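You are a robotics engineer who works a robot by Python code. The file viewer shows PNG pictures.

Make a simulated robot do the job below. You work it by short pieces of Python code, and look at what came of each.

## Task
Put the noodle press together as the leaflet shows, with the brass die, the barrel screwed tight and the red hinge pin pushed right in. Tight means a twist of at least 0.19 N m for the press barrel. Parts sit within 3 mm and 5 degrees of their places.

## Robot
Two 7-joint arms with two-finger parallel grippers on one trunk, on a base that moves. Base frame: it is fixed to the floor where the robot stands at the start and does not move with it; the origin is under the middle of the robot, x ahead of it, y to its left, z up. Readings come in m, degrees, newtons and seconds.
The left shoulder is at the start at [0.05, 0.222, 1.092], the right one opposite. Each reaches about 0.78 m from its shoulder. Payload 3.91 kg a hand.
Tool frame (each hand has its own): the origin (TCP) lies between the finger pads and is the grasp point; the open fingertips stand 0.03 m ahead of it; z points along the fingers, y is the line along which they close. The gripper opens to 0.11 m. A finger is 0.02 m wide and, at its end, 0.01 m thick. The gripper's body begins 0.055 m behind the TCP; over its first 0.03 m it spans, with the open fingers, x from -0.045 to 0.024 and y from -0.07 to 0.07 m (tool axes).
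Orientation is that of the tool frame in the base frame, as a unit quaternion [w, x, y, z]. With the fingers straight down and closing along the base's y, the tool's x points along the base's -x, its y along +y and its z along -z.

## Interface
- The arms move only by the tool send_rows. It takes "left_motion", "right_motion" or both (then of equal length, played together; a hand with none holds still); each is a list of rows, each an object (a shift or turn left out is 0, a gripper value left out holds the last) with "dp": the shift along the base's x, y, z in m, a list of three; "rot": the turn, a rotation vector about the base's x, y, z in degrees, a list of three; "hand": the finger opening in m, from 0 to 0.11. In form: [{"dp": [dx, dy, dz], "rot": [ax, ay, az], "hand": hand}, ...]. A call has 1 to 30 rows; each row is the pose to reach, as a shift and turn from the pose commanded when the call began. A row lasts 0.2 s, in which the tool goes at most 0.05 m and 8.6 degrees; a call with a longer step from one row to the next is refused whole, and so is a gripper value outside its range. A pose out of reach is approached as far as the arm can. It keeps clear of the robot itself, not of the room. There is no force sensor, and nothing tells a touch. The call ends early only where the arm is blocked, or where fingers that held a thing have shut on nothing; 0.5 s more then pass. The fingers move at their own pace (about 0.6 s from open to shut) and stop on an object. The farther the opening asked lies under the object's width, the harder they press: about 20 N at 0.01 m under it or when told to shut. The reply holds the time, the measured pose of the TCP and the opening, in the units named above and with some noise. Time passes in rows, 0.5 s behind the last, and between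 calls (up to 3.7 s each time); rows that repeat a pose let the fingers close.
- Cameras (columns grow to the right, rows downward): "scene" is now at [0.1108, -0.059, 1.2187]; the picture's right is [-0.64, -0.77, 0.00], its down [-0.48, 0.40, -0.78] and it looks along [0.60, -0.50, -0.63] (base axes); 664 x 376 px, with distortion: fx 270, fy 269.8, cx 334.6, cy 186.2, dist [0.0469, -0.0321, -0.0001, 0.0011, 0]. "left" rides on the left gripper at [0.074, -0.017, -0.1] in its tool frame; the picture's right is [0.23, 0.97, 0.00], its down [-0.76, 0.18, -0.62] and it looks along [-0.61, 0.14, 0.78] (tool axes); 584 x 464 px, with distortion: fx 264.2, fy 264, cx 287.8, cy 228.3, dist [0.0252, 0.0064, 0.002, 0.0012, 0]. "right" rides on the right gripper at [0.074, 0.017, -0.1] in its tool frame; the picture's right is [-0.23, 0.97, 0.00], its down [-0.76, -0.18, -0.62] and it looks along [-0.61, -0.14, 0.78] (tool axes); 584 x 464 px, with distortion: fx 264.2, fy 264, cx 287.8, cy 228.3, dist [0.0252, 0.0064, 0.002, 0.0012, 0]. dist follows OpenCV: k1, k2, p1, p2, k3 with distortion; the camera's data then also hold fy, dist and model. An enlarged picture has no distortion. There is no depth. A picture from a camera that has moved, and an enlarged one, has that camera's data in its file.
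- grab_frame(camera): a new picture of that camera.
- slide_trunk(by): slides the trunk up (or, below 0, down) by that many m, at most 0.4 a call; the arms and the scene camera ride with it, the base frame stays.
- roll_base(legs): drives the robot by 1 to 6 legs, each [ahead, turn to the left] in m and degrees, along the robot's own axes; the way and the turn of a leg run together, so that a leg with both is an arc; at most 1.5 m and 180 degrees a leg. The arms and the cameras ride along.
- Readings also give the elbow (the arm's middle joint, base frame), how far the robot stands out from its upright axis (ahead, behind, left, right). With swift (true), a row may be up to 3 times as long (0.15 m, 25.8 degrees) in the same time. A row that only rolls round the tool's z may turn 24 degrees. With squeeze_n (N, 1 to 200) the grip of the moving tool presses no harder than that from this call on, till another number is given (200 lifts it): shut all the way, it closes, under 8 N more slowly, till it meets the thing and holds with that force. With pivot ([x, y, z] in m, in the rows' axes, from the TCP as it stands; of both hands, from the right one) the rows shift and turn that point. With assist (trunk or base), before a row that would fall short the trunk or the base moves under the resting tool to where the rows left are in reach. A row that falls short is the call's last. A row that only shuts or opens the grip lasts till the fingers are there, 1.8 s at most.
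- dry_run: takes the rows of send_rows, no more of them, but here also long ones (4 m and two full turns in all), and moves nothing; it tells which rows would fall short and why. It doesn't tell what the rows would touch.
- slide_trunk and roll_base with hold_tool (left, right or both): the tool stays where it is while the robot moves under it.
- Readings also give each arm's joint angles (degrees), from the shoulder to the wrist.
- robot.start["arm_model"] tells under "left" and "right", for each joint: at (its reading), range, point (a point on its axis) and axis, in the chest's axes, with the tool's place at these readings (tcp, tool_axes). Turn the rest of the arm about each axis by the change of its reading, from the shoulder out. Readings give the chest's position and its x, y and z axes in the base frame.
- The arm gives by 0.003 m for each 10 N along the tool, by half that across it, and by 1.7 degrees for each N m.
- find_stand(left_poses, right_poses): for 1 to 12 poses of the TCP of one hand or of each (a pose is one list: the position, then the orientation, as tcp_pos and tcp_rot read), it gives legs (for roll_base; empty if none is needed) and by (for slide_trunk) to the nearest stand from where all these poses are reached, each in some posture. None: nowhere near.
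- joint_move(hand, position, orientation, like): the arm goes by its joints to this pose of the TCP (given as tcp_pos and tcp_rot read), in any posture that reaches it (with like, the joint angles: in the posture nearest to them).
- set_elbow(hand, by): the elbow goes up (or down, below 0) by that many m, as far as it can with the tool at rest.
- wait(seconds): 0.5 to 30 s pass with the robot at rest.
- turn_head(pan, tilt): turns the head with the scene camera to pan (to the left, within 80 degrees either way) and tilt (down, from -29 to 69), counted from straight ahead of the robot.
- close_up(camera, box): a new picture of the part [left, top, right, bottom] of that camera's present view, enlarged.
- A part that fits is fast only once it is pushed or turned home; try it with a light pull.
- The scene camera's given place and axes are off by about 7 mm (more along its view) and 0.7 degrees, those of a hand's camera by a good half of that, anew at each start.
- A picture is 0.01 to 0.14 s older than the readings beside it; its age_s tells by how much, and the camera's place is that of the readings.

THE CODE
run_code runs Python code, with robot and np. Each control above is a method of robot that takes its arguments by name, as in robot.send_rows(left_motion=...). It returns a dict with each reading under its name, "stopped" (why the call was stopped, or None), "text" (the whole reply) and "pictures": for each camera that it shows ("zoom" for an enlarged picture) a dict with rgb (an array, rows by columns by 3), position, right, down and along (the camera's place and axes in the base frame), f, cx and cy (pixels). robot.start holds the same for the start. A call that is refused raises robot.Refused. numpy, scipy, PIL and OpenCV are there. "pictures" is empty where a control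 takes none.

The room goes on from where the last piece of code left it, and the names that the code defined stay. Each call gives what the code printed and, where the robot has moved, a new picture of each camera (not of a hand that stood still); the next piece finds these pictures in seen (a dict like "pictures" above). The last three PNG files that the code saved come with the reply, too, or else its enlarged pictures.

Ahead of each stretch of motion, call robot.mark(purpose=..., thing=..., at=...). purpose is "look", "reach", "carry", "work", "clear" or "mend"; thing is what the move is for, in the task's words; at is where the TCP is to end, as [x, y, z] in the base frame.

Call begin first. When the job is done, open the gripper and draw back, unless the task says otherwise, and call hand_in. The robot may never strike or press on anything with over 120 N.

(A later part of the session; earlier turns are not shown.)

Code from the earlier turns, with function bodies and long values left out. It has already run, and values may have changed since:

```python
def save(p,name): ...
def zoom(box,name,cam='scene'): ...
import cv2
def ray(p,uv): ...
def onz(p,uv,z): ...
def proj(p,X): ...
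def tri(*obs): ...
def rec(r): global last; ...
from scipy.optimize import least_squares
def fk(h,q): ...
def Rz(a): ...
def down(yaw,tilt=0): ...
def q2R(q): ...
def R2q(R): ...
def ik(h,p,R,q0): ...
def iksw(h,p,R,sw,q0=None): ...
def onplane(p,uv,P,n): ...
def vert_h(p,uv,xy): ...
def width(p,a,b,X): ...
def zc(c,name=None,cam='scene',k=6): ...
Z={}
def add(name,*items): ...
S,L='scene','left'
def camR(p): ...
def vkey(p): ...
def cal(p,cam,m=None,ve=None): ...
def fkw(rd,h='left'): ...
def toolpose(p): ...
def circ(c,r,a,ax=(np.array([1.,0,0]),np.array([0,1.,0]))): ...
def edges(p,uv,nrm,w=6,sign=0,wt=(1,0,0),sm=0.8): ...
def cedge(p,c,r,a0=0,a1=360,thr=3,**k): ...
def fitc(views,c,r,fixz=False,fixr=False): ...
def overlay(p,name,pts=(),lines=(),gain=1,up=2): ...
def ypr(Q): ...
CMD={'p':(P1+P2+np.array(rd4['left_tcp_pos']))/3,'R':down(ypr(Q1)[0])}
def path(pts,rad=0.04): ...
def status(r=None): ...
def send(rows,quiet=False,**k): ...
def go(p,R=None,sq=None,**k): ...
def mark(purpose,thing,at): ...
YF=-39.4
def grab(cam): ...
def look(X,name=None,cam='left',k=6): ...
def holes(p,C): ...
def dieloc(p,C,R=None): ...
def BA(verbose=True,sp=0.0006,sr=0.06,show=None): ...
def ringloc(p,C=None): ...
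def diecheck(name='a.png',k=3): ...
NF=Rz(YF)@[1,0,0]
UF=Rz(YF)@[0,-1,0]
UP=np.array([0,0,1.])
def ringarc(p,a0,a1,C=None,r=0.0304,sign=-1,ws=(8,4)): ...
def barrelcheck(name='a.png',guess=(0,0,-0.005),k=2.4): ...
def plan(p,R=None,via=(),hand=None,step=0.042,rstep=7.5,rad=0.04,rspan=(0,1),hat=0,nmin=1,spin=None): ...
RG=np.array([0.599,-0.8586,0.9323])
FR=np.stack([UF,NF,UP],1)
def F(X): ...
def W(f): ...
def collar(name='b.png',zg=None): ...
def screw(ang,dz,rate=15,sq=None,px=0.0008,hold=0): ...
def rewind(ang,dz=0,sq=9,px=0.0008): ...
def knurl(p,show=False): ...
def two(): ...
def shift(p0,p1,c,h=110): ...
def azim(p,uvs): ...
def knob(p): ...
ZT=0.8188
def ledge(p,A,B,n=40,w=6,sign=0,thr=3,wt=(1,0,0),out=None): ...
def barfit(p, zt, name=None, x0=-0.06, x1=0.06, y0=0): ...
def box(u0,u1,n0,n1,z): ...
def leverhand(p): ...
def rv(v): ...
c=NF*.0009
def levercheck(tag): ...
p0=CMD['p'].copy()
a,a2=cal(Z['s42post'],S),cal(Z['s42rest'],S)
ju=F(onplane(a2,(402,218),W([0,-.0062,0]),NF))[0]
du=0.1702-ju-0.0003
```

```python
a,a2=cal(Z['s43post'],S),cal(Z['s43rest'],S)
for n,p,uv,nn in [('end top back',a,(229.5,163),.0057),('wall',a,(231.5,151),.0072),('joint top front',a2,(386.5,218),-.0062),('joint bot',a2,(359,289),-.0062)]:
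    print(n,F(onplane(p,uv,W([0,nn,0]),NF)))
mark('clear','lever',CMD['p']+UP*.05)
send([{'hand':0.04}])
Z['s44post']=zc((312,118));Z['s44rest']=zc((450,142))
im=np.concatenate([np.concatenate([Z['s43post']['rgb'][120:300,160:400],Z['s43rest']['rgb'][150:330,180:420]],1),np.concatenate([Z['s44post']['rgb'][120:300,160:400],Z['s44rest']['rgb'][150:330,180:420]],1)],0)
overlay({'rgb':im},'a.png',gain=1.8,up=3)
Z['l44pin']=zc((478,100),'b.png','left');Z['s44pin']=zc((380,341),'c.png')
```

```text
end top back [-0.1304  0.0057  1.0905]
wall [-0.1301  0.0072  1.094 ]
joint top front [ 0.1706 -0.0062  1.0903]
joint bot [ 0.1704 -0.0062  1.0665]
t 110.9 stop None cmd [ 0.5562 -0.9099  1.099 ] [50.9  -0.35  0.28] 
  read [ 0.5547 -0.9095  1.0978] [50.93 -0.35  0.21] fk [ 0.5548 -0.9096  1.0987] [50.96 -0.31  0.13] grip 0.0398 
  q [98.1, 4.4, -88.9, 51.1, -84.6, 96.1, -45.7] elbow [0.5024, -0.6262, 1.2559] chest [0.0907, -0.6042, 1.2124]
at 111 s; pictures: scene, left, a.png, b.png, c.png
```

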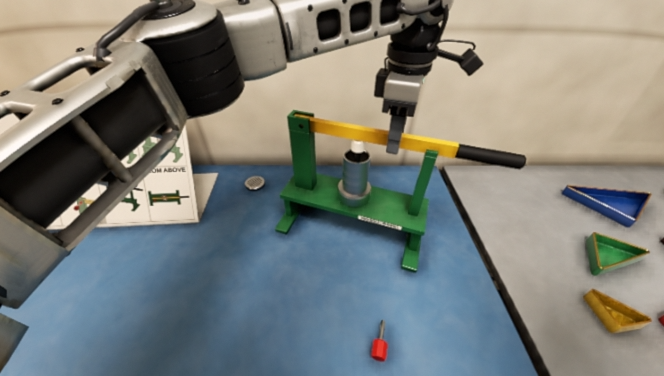

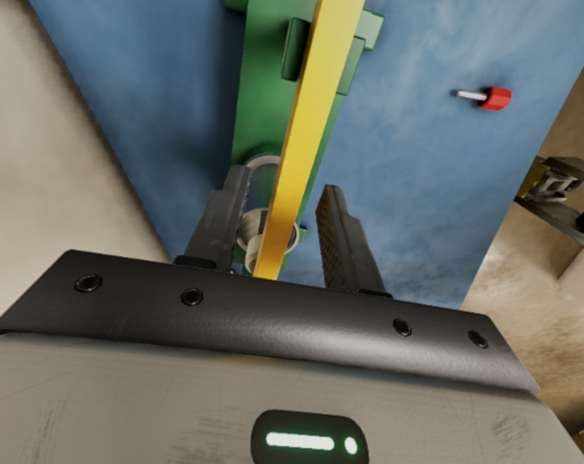

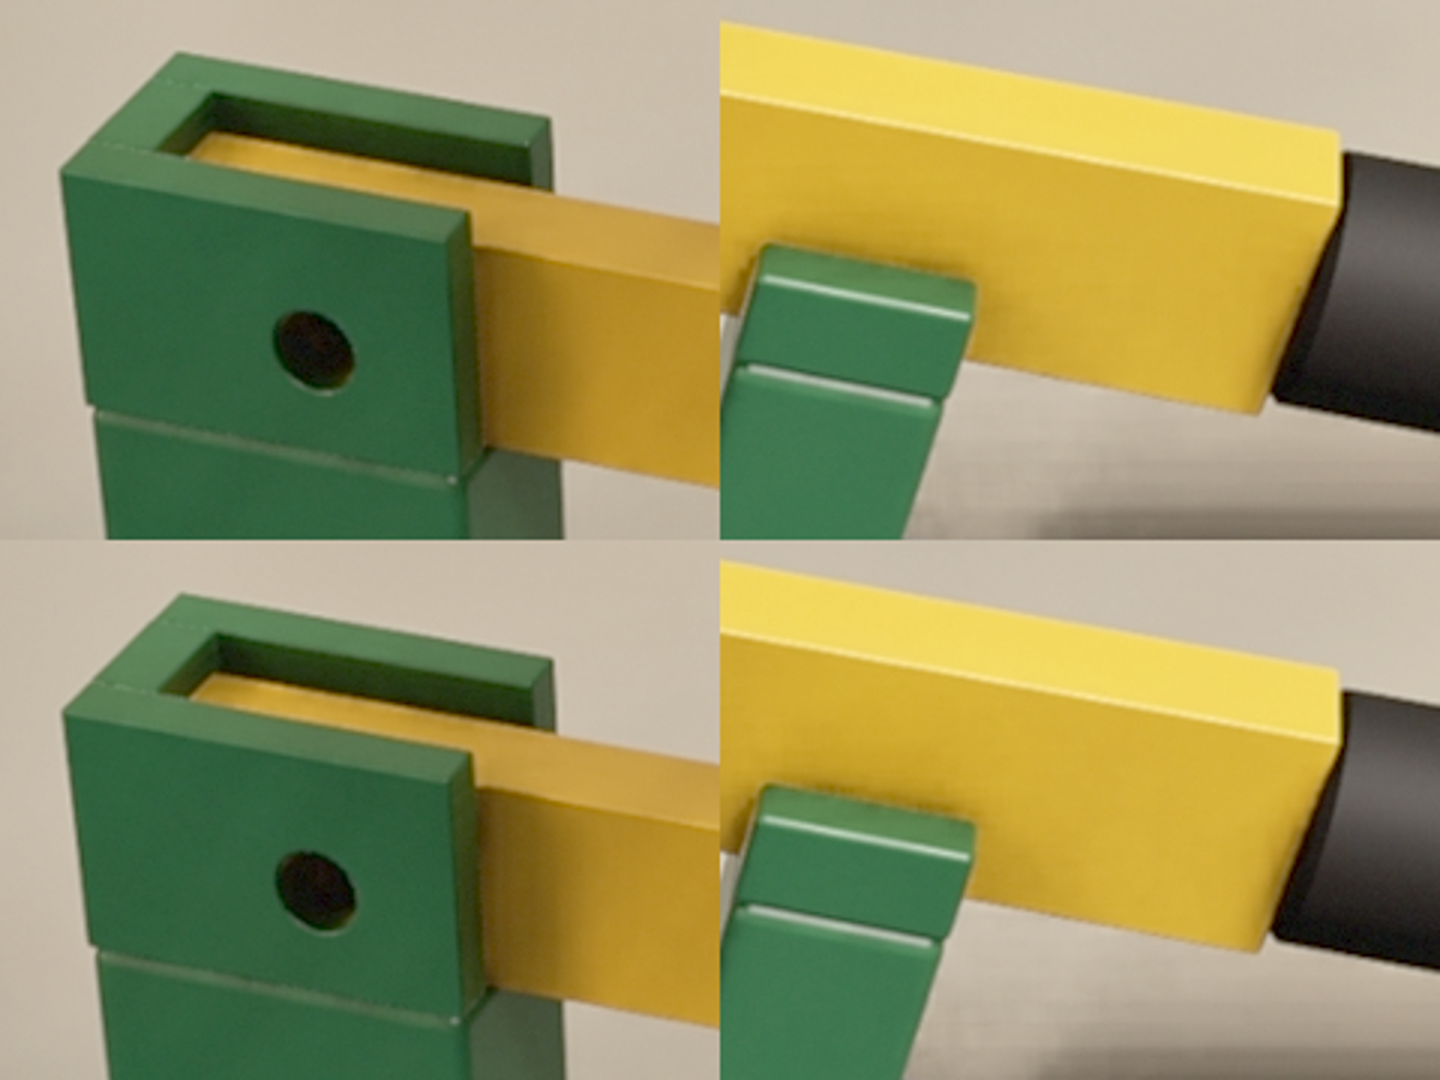

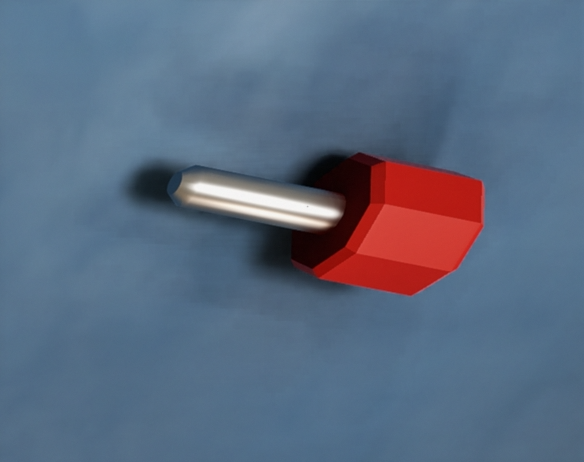

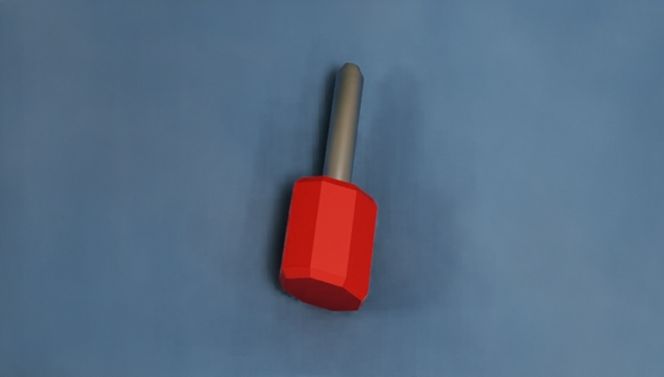

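```python
a,b,c=cal(Z['s44pin'],S),cal(Z['l44pin'],L),cal(Z['l5pin'],L)
# pin frame: x along shaft, y left, z up, origin head centre
ob=[(a,(321,181),(1,1)),(a,(357,189),(1,-1)),(a,(310,267),(-1,1)),(a,(347,277),(-1,-1)),
    (b,(384,204),(1,-1)),(b,(356,250),(1,1)),(b,(483,223),(-1,-1)),(b,(454,270),(-1,1)),
    (c,(155,139),(-1,-1)),(c,(223,148),(-1,1)),(c,(213,273),(1,-1)),(c,(283,286),(1,1))]
for key in [(1,1),(1,-1),(-1,1),(-1,-1)]:
    print(key,tri(*[(p,uv) for p,uv,k in ob if k==key]))
for p,tip in ((a,(351,65)),(b,(173,187)),(c,(369,421))):
    X=np.array([onz(p,uv,ZT+.0277) for q,uv,k in ob if q is p]);K=np.array([k for q,uv,k in ob if q is p])
    ax=K[:,0]@X/2;sd=K[:,1]@X/2;T=onz(p,tip,ZT+.01385);v=T-X.mean(0)
    print(X.mean(0),'len',np.linalg.norm(ax),'side',np.linalg.norm(sd),'yaw',np.degrees(np.arctan2(ax[1],ax[0])),'tip',np.linalg.norm(v[:2]),np.degrees(np.arctan2(v[1],v[0])))
print('shaft d',width(a,(328,130),(357,133),np.array([.34,-.81,.833])))
ah=cal(Z['s44post'],S);print('hole d',np.linalg.norm(onplane(ah,(251.5,234),W([0,-.0142,0]),NF)-onplane(ah,(278.5,239),W([0,-.0142,0]),NF)))
```

```text
(1, 1) (array([ 0.337 , -0.7951,  0.8423]), [0.0007374220694810826, 0.0006535187093330791, 0.0005144296896167302])
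(1, -1) (array([ 0.3315, -0.8028,  0.8423]), [0.0007329887401049325, 0.0010637481781895016, 0.0003726019256633092])
(-1, 1) (array([ 0.3186, -0.7821,  0.8424]), [0.0005105146895915217, 0.0007896930471985806, 0.00030709175024225434])
(-1, -1) (array([ 0.3134, -0.7899,  0.8422]), [0.0009911578605378251, 0.0008799802240955922, 0.00013807719688221776])
[ 0.3235 -0.7917  0.8465] len 0.02190501567520183 side 0.009819495276155011 yaw -34.68297112702687 tip 0.04981154833941965 -35.11033997075939
[ 0.3281 -0.7942  0.8465] len 0.022331715674939842 side 0.009012143704669613 yaw -35.356193443485495 tip 0.046823706597772734 -33.75881431284309
[ 0.3247 -0.7878  0.8465] len 0.02192734335799513 side 0.00875400626918457 yaw -36.07634310865617 tip 0.05077875741081105 -38.85456042641482
shaft d 0.008209935101177356
hole d 0.009323864091046269
at 111 s; pictures: none, as the robot has not moved
```

```python
YP=-35.2;PH=np.array([0.3251,-0.7925,0.8307]);PV=Rz(YP)@[1,0,0];G=PH-PV*.0015
p0=CMD['p'].copy()
rows=plan([G[0],G[1],0.886],down(YP),via=[p0+UP*.055,p0-NF*.10+UP*.055,[G[0]+.005,G[1]-.003,0.96]],rspan=(0.13,0.95),rad=.03,hand=0.046,hat=.3,rstep=8.4)
dr=robot.dry_run(left_motion=rows+[dict(rows[-1],dp=(np.array(rows[-1]['dp'])-UP*.036).tolist())]);print(len(rows),dr['text'])
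assert dr['text'].startswith('every')
mark('reach','red hinge pin',[G[0],G[1],0.850])
send(rows)
Z['l45']=zc((287,180),'a.png','left',k=3.5);P,Q=toolpose(Z['l45']);print(P,ypr(Q))
```

```text
14 every row is in reach
t 114.2 stop None cmd [ 0.3239 -0.7916  0.886 ] [-35.2   0.    0. ] 
  read [ 0.3228 -0.7924  0.886 ] [-35.28   0.18  -0.18] fk [ 0.3225 -0.792   0.8847] [-35.24   0.14  -0.04] grip 0.0458 
  q [78.1, 11.4, -106.2, 109.8, -107.6, 77.1, -76.9] elbow [0.5201, -0.5946, 1.1467] chest [0.0907, -0.6042, 1.2119]
[ 0.3233 -0.7917  0.8857] [-35.2    0.14  -0.2 ]
at 114 s; pictures: scene, left, a.png
```

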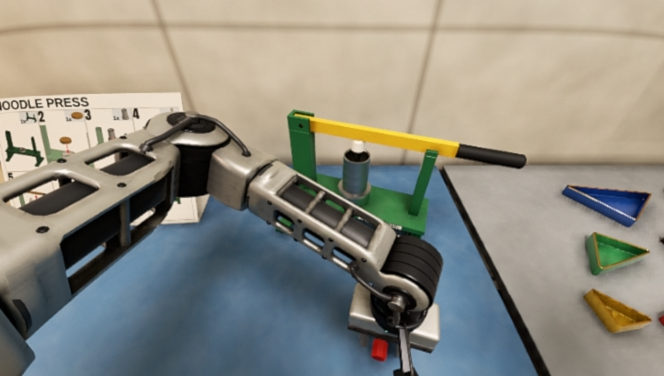

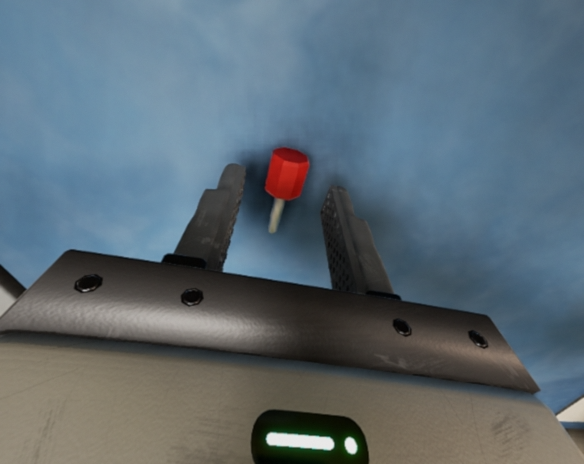

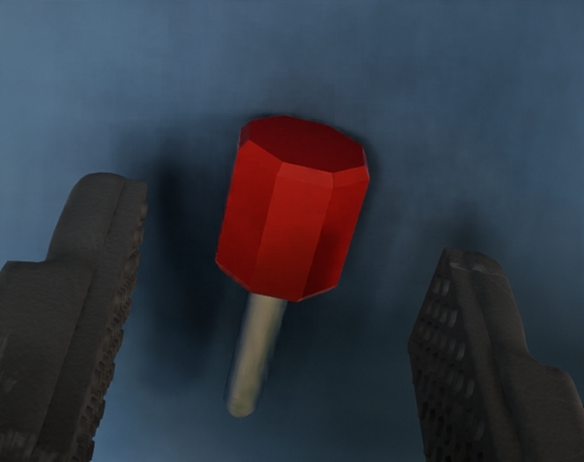

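```python
b=cal(Z['l45'],L)
X=np.array([onz(b,uv,.8427) for uv in [(277,177),(332,188),(250,290),(300,301)]]);ax=(X[2]+X[3]-X[0]-X[1])/2
T=onz(b,(240,409),.8307);v=T-X.mean(0)
print(X.mean(0)-P,np.linalg.norm(ax),np.linalg.norm(X[1]-X[0]),np.degrees(np.arctan2(ax[1],ax[0])),np.degrees(np.arctan2(v[1],v[0])),np.linalg.norm(v[:2]))
Y=np.array([onz(b,uv,.8357) for uv in [(216,261),(338,285)]]);print(np.linalg.norm(Y[1]-Y[0]))
d=X.mean(0)-PV*.0015-P;assert np.linalg.norm(d[:2])<.004
rows=plan(CMD['p']+[d[0],d[1],0.8497-P[2]],step=0.02,hand=0.036,nmin=3)
rows+=[dict(rows[-1]),dict(rows[-1],hand=0.014)]
send(rows,squeeze_n=7.5)
Z['l46']=zc((287,212),None,'left',k=3.5);overlay(Z['l46'],'a.png',gain=1.5);P,Q=toolpose(Z['l46']);print(P,ypr(Q))
```

```text
[ 0.0022 -0.0003 -0.043 ] 0.022573967270314542 0.009310447710660807 -35.15091920046598 -34.77684152544156 0.04850410740581679
0.023172839965198096
t 116.6 stop None cmd [ 0.3249 -0.7911  0.85  ] [-35.2   0.    0. ] 
  read [ 0.3234 -0.7909  0.85  ] [-35.28   0.     0.  ] fk [ 0.3257 -0.7908  0.8487] [-35.27  -0.02  -0.05] grip 0.0229 
  q [74.6, 11.2, -109.3, 106.6, -111.7, 73.9, -77.9] elbow [0.5124, -0.5895, 1.1248] chest [0.0916, -0.6048, 1.2106]
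[ 0.3243 -0.7907  0.851 ] [-35.3   -0.01  -0.06]
at 117 s; pictures: scene, left, a.png
```

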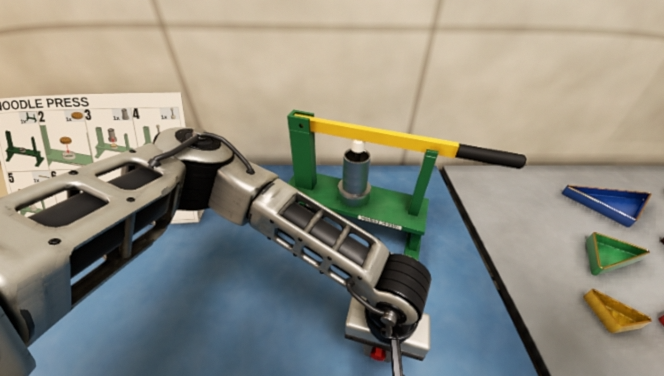

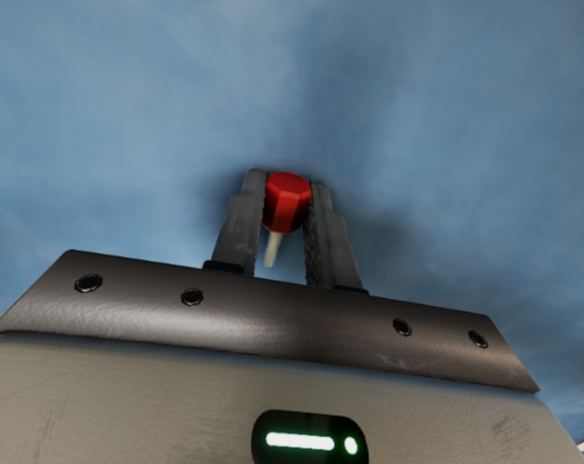

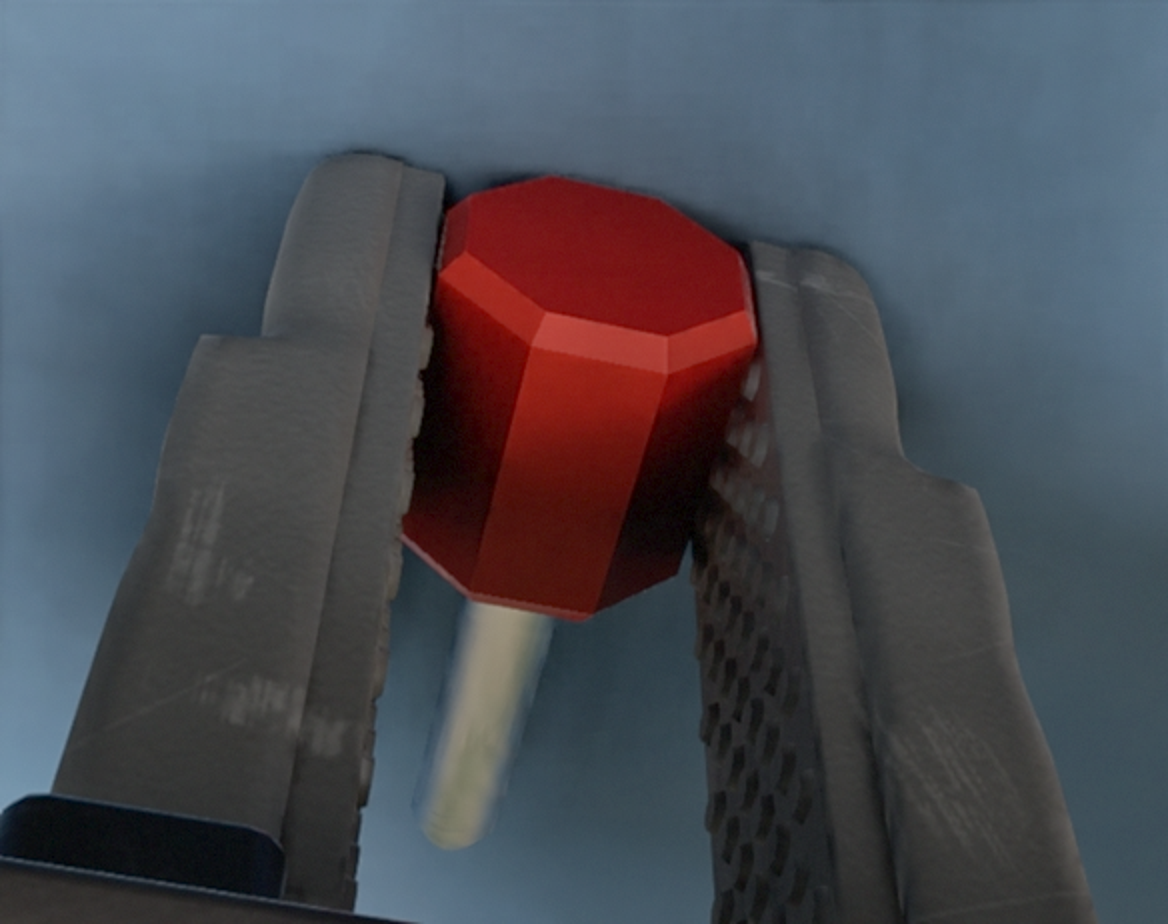

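```python
p0=CMD['p'].copy();hv=W([-0.110,-0.073,1.0984])
rows=plan(hv,down(YF),via=[p0+UP*.07,hv-NF*.07+UP*0.0],rad=.045,step=.036)
dr=robot.dry_run(left_motion=rows);print(len(rows),dr['text'])
assert dr['text'].startswith('every')
mark('carry','red hinge pin',hv)
send(rows,squeeze_n=16)
Z['l47']=zc((287,212),None,'left',k=3.5);overlay(Z['l47'],'a.png',gain=1.5);P,Q=toolpose(Z['l47']);print(F(P),ypr(Q))
Z['l47b']=zc((272,258),None,'left');overlay(Z['l47b'],'c.png',gain=1.5,up=1)
Z['s47']=zc((288,130));overlay(Z['s47'],'b.png',gain=1.5)
```

```text
14 every row is in reach
t 119.9 stop None cmd [ 0.6124 -0.7273  1.0984] [-39.4   0.   -0. ] 
  read [ 0.6093 -0.7263  1.099 ] [-39.41  -0.03   0.25] fk [ 0.6117 -0.727   1.0969] [-39.45  -0.07   0.13] grip 0.0221 
  q [101.0, 41.6, -91.8, 88.2, -81.8, 95.7, -136.3] elbow [0.5574, -0.4443, 1.2542] chest [0.0917, -0.6049, 1.2109]
[-0.1108 -0.0736  1.0987] [-39.38  -0.08  -0.13]
at 120 s; pictures: scene, left, a.png, c.png, b.png
```

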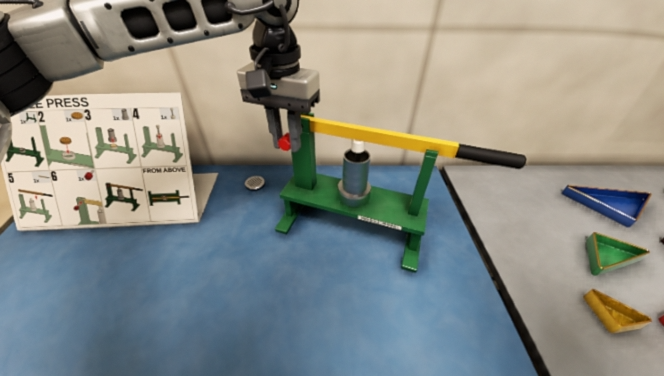

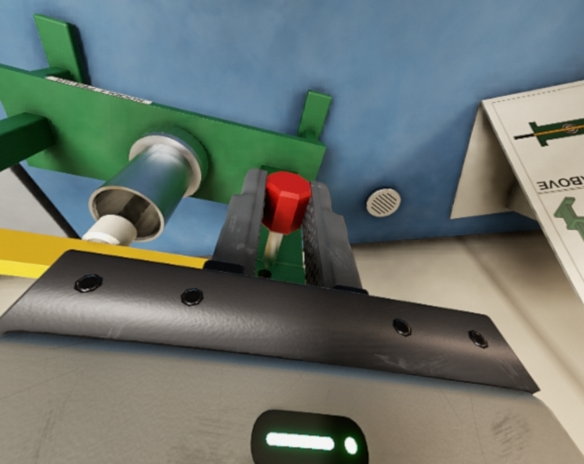

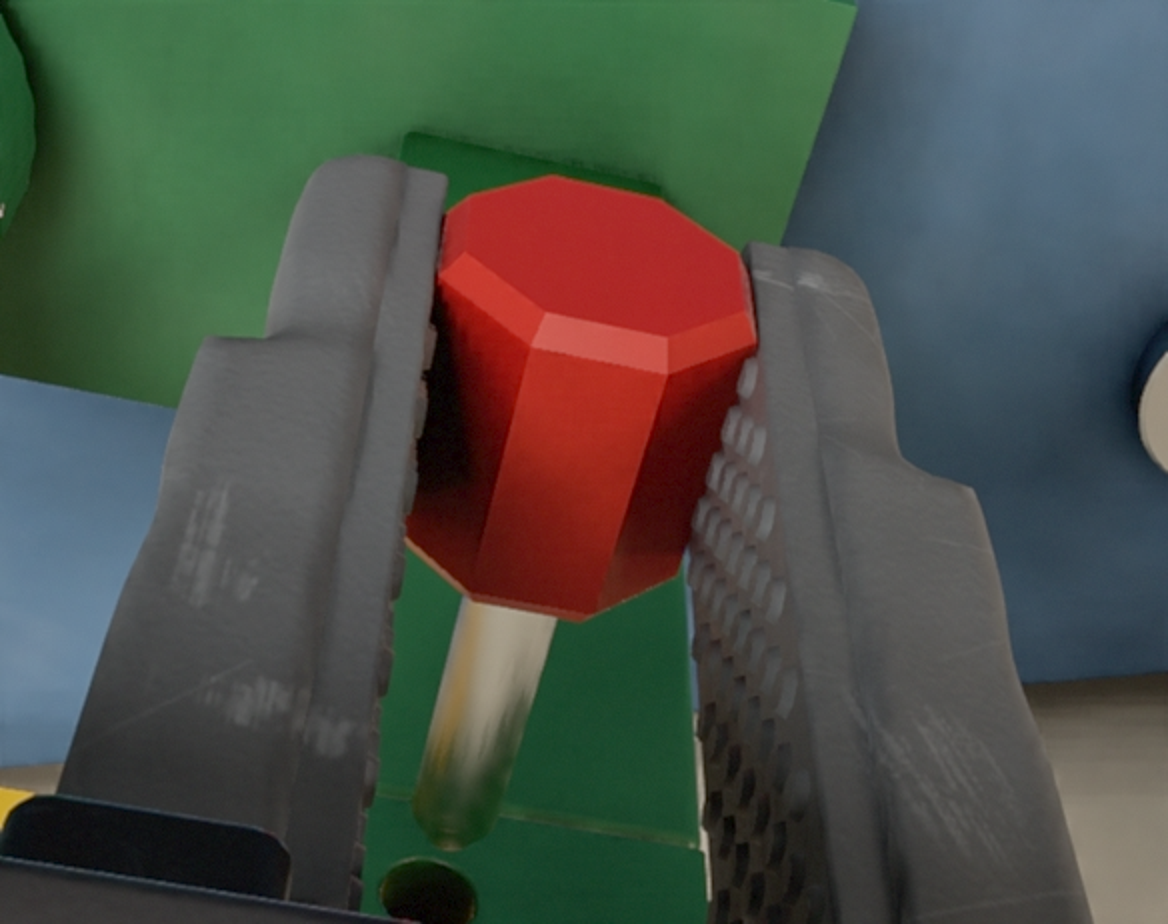

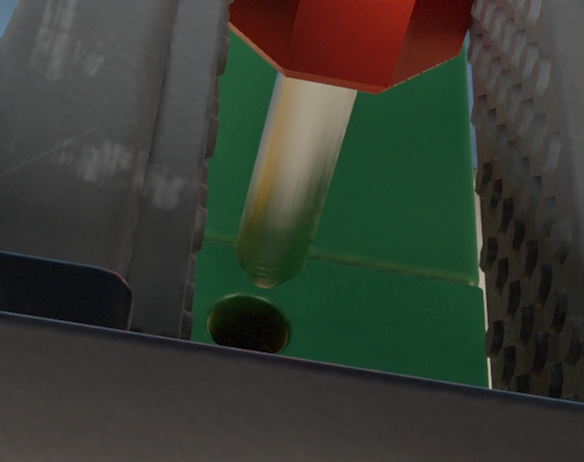

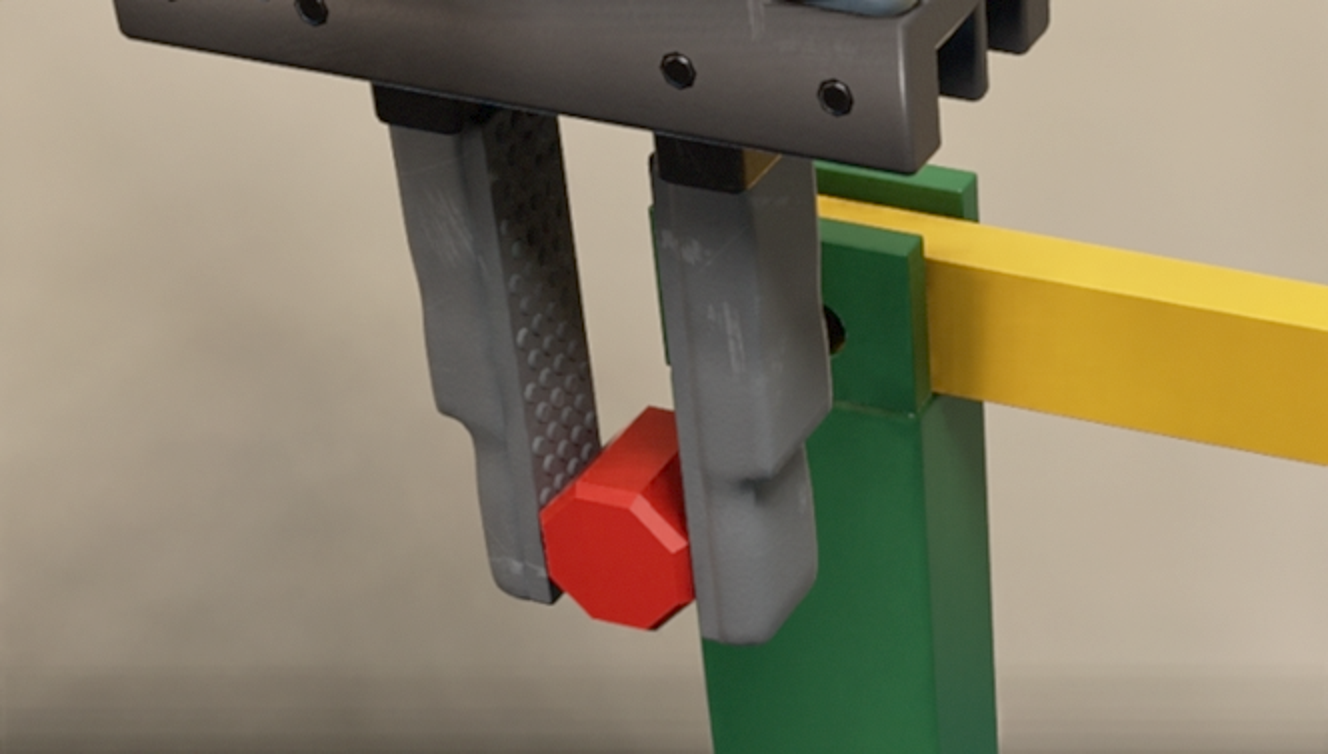

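```python
h2=lambda u,v:((u+.5)/2-.5,(v+.5)/2-.5)
a=cal(Z['s47'],S)
HOLE=F(onplane(cal(Z['s44post'],S),(265,236.5),W([0,-.0142,0]),NF));print('hole',HOLE)
feat=[(Z['l47b'],(249,326),HOLE),(Z['l47b'],(480,286),(-.138,-.0142,1.0665)),(Z['l47'],h2(857,4),(-.1598,-.05,.915)),(Z['l47'],h2(405,130),(-.094,-.014,.915))]
Z['l47k']=zc((150,175),None,'left',k=4);bk=cal(Z['l47k'],L)
xk=ringarc(bk,60,170,C=np.array([RG[0],RG[1],.9466]),r=.0352,sign=0,ws=(6,3));print(xk[:3]);xk=fitc([(bk,xk[3])],xk[0][:3],.0352,fixz=True,fixr=True);print(F(xk[0][:3]))
feat.append((Z['l47k'],proj(bk,xk[0][:3]),(0,0,.9466)))
def f(e):return np.r_[np.concatenate([proj(cal(p,L,ve=e),W(X))-uv for p,uv,X in feat]),e[:3]/.0012,e[3:]/np.radians(.12)]
s=least_squares(f,np.zeros(6),x_scale=.001);e=s.x;print(e[:3]@FR*1000,np.degrees(e[3:]),s.fun.round(1))
b,bb=cal(Z['l47'],L,ve=e),cal(Z['l47b'],L,ve=e)
for n,u,v in [('back +y',h2(576,497),h2(667,373)),('back -y',h2(627,508),h2(531,346)),('front +y',h2(650,406),h2(598,612)),('face top +y',h2(583,482),h2(668,338))]:
    X,er=tri((a,u),(b,v));print(n,F(X),np.round(er,4))
for zz in (1.0775,1.0785,1.0795):
    print(zz,'hand head',F(np.mean([onz(b,h2(*v),zz+.01155) for v in [(667,373),(531,346),(598,612),(473,590)]],0)),'shaft',F(onz(bb,(275,251),zz)),'tip',F(onz(bb,(265,279),zz)),'back face',F(onz(b,h2(606,256),zz)),'scene back face',F(onz(a,h2(615,563),zz)))
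```

```text
hole [-0.1101 -0.0142  1.0783]
(array([ 0.6004, -0.8591,  0.9466,  0.035 ]), 0.021, 28)
[-0.0004  0.0015  0.9466]
[ 0.1659 -0.7191  0.6177] [ 0.0654  0.1537 -0.0884] [-0.4 -0.5  0.8  1.3 -1.3  0.9 -1.3 -3.   1.3 -0.2 -0.6  0.3  0.5  0.5  1.3 -0.7]
back +y [-0.1162 -0.0817  1.0859] [0.0004 0.0004]
back -y [-0.1066 -0.0832  1.0875] [0.0011 0.0011]
front +y [-0.1156 -0.0606  1.0887] [0.0003 0.0003]
face top +y [-0.1136 -0.0864  1.091 ] [0.0011 0.0011]
1.0775 hand head [-0.1107 -0.0722  1.089 ] shaft [-0.1109 -0.0259  1.0775] tip [-0.1107 -0.0213  1.0775] back face [-0.1106 -0.085   1.0775] scene back face [-0.1103 -0.0841  1.0775]
1.0785 hand head [-0.1105 -0.0729  1.09  ] shaft [-0.1108 -0.0269  1.0785] tip [-0.1105 -0.0223  1.0785] back face [-0.1105 -0.0855  1.0785] scene back face [-0.1095 -0.0855  1.0785]
1.0795 hand head [-0.1104 -0.0736  1.091 ] shaft [-0.1107 -0.0279  1.0795] tip [-0.1104 -0.0234  1.0795] back face [-0.1104 -0.086   1.0795] scene back face [-0.1087 -0.0868  1.0795]
at 120 s; pictures: 280_zoom.png
```

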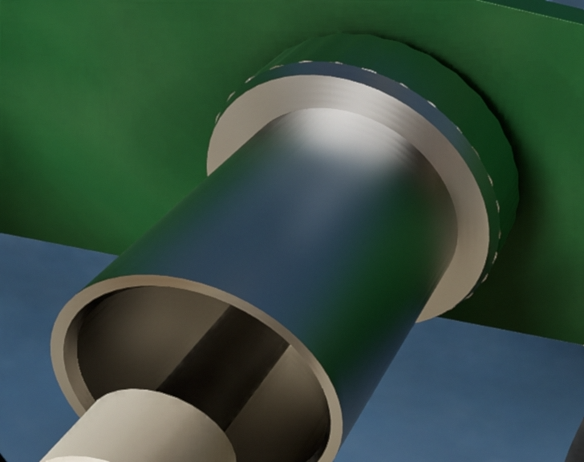

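```python
for n,u,v,dz in [('back +y',h2(583,482),h2(667,373),.01155),('back -y',h2(640,493),h2(531,346),.01155),('front +y',h2(650,406),h2(598,612),.01155),('face top +y',h2(576,497),h2(668,338),.01016),('face top -y',h2(627,508),h2(545,313),.01016),('face side -y',h2(671,553),h2(465,253),.0042),('face bot -y',h2(652,631),h2(553,176),-.01016),('face bot +y',h2(598,622),h2(659,197),-.01016)]:
    X,er=tri((a,u),(b,v));print(n,F(X)-[0,0,dz],np.round(er,4))
```

```text
back +y [-0.1151 -0.0828  1.0774] [0.0005 0.0005]
back -y [-0.1055 -0.0834  1.078 ] [0.0002 0.0002]
front +y [-0.1156 -0.0606  1.0772] [0.0003 0.0003]
face top +y [-0.1147 -0.0853  1.0779] [0.0002 0.0002]
face top -y [-0.1062 -0.0858  1.0784] [0.0001 0.0001]
face side -y [-0.1003 -0.0855  1.0781] [0. 0.]
face bot -y [-0.106  -0.0847  1.0771] [0.0006 0.0006]
face bot +y [-0.1145 -0.0849  1.0769] [0.0005 0.0005]
at 120 s; pictures: none, as the robot has not moved
```

```python
PIN0=CMD['p']+UF*.0005+UP*.0005
mark('work','red hinge pin',PIN0+NF*.046)
go(PIN0+NF*.019,via=[PIN0+NF*.004],step=.005,rad=.002)
def pincheck(tag):
    Z['l'+tag]=zc((287,212),None,'left',k=3.5);overlay(Z['l'+tag],'a.png',gain=1.5);P,Q=toolpose(Z['l'+tag]);print('cam tcp',F(P),ypr(Q),'read',F(last['left_tcp_pos']),'fk',F(fkw(last)[0]),'cmd',F(CMD['p']))
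    p=Z['s'+tag]=zc((288,130));a=cal(p,S);overlay(p,'b.png',gain=1.5)
    def trk(c,h):
        t=Z['s47']['rgb'][c[1]-h:c[1]+h+1,c[0]-h:c[0]+h+1];m=cv2.matchTemplate(p['rgb'],t,cv2.TM_CCOEFF_NORMED);_,v,_,l=cv2.minMaxLoc(m);x,y=l
        sx=(m[y,x-1]-m[y,x+1])/2/(m[y,x-1]-2*m[y,x]+m[y,x+1]);sy=(m[y-1,x]-m[y+1,x])/2/(m[y-1,x]-2*m[y,x]+m[y+1,x]);return np.array([x+h+sx,y+h+sy]),round(v,2)
    uv,v=trk((488,86),14);a0=cal(Z['s47'],S)
    X0=F(onz(a0,(488,86),1.0944));print('fork moved',(F(onz(a,uv,1.0944))-X0)*1000,v)
    uv,v=trk((292,265),26);X0=F(onplane(a0,(292,265),W([0,-.0853,0]),NF));print('pin moved',(F(onz(a,uv,X0[2]+.0005))-X0)*1000,v)
pincheck('48')
```

```text
t 121.2 stop None cmd [ 0.6268 -0.7397  1.0989] [-39.4   0.   -0. ] 
  read [ 0.6242 -0.74    1.0982] [-39.41   0.04   0.11] fk [ 0.6256 -0.7394  1.0973] [-39.41   0.05   0.01] grip 0.0221 
  q [100.6, 38.6, -91.8, 82.5, -82.4, 95.9, -139.0] elbow [0.5556, -0.4606, 1.2557] chest [0.0918, -0.6049, 1.2109]
cam tcp [-0.1098 -0.0559  1.0997] [-39.29   0.01  -0.02] read [-0.1076 -0.0558  1.0982] fk [-0.109  -0.0551  1.0973] cmd [-0.1095 -0.054   1.0989]
fork moved [0.1341 0.0396 0.    ] 0.99
pin moved [ 1.3433 17.3475  0.5   ] 0.99
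at 121 s; pictures: scene, left, a.png, b.png
```

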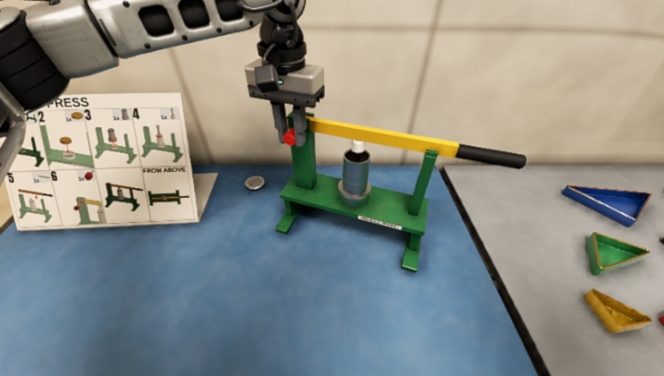

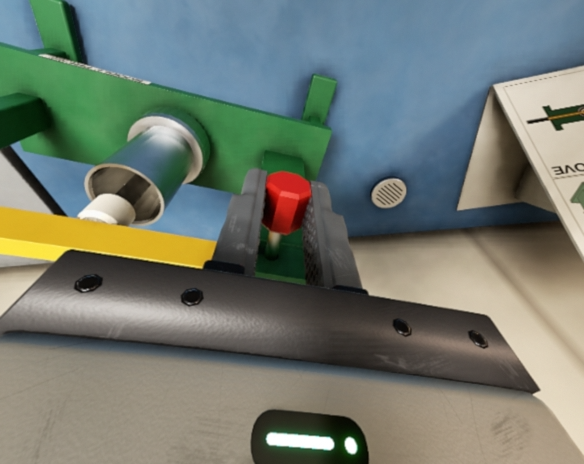

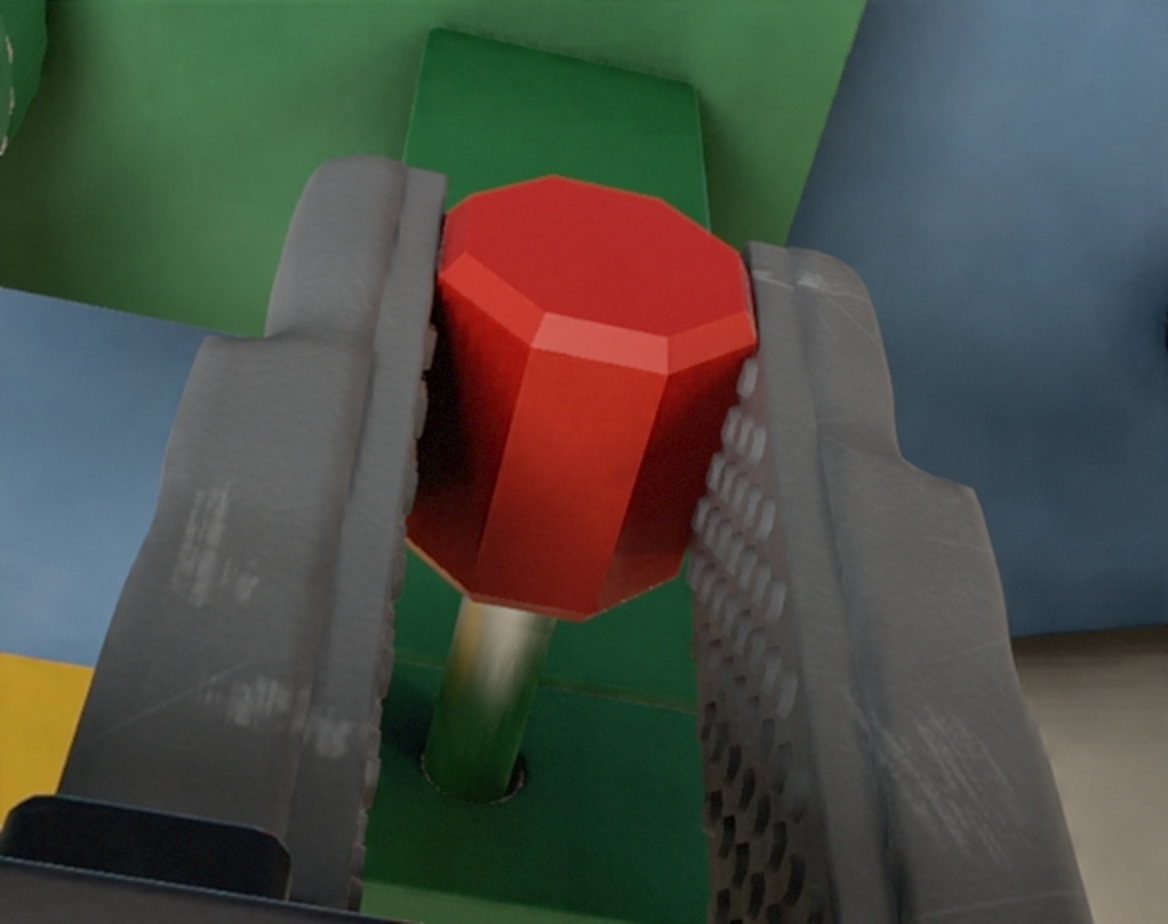

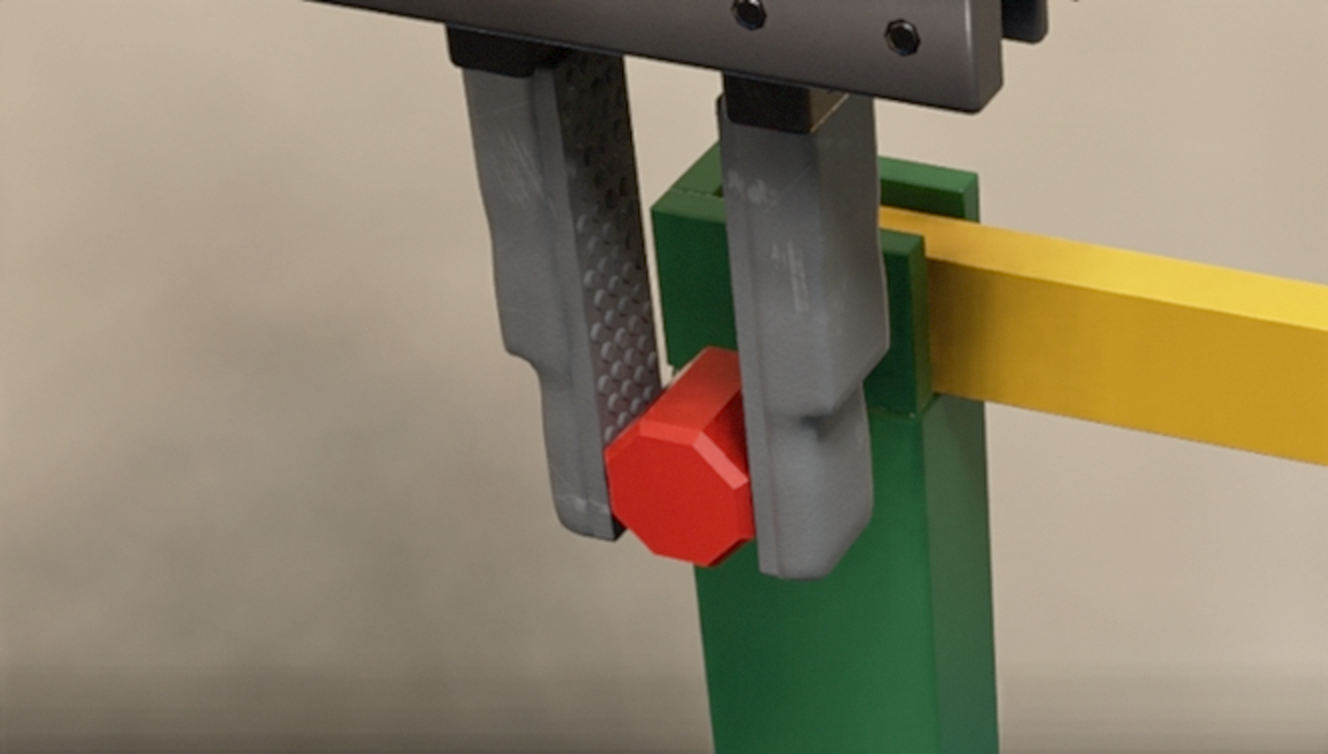

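```python
PIN0=PIN0-UF*.0004-UP*.0002
go(PIN0+NF*.038,step=.005)
pincheck('49')
```

```text
t 122.5 stop None cmd [ 0.6417 -0.7515  1.0987] [-39.4   0.   -0. ] 
  read [ 0.64   -0.7529  1.0985] [-39.41  -0.11   0.04] fk [ 0.6415 -0.7521  1.097 ] [-39.5    0.05   0.11] grip 0.0221 
  q [100.1, 35.3, -91.8, 75.7, -82.9, 96.0, -142.6] elbow [0.5571, -0.4775, 1.2552] chest [0.0917, -0.605, 1.2109]
cam tcp [-0.1098 -0.0351  1.0978] [-39.4   -0.08   0.03] read [-0.1077 -0.0354  1.0985] fk [-0.1092 -0.0347  1.097 ] cmd [-0.1099 -0.035   1.0987]
fork moved [0.1698 0.1403 0.    ] 0.98
pin moved [ 0.8207 38.2243  0.5   ] 0.98
at 122 s; pictures: scene, left, a.png, b.png
```

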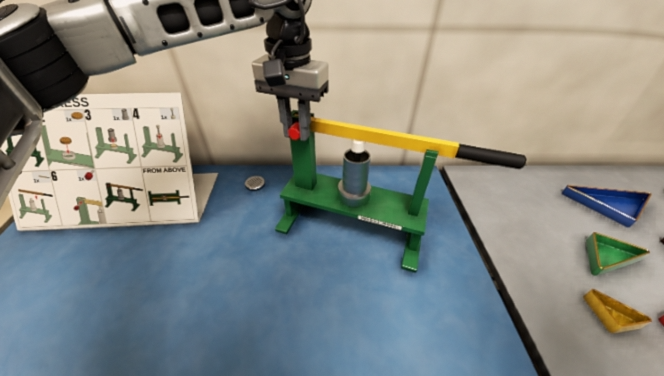

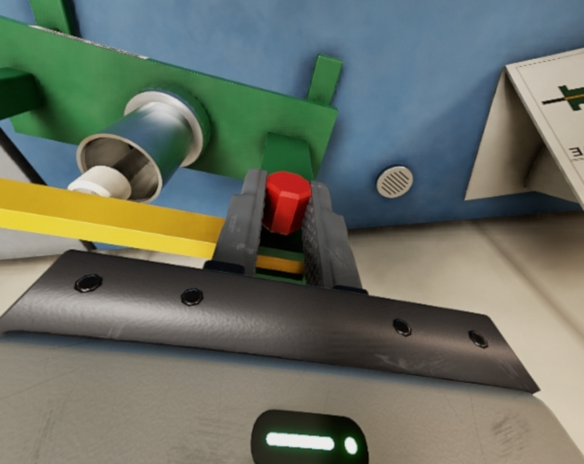

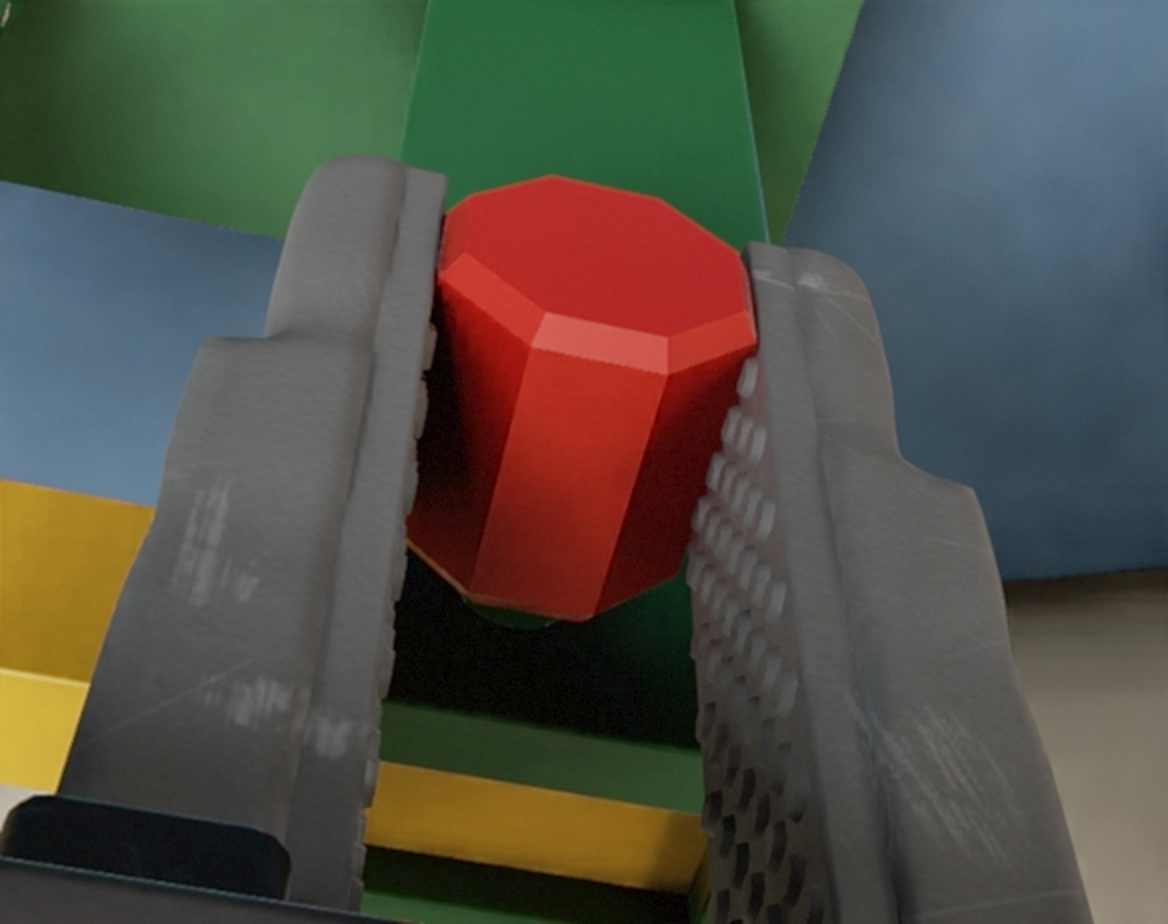

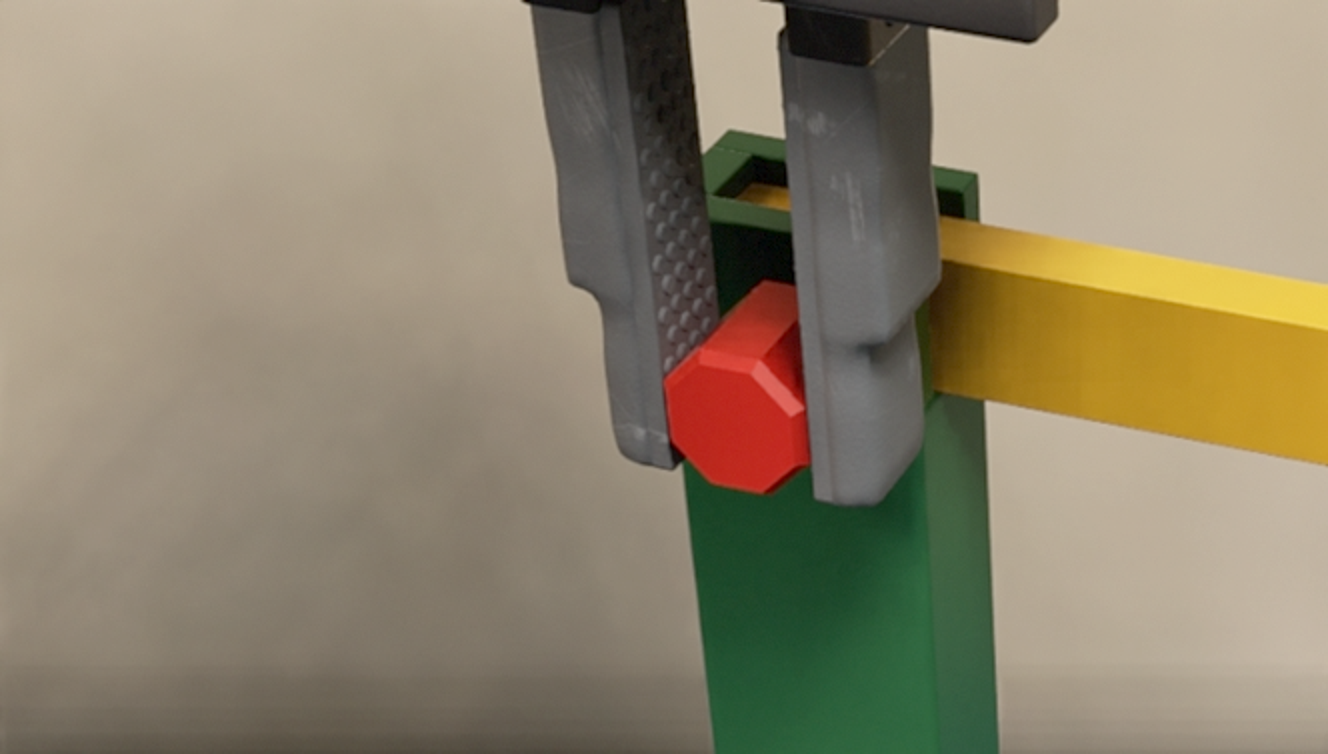

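```python
go(PIN0+NF*.0475,step=.003)
pincheck('50')
```

```text
t 123.5 stop None cmd [ 0.6491 -0.7575  1.0987] [-39.4   0.   -0. ] 
  read [ 0.6468 -0.7544  1.0988] [-39.41   0.33   0.25] fk [ 0.6447 -0.7547  1.0991] [-39.49   0.22   0.33] grip 0.0221 
  q [99.9, 34.0, -91.9, 73.0, -82.9, 96.2, -144.0] elbow [0.557, -0.4826, 1.2564] chest [0.0895, -0.6036, 1.2131]
cam tcp [-0.1103 -0.0297  1.1001] [-39.41   0.19   0.23] read [-0.1109 -0.0292  1.0988] fk [-0.1093 -0.0306  1.0991] cmd [-0.1099 -0.0255  1.0987]
fork moved [-0.0612  0.2269  0.    ] 0.97
pin moved [-0.0051 44.2036  0.5   ] 0.99
at 124 s; pictures: scene, left, a.png, b.png
```

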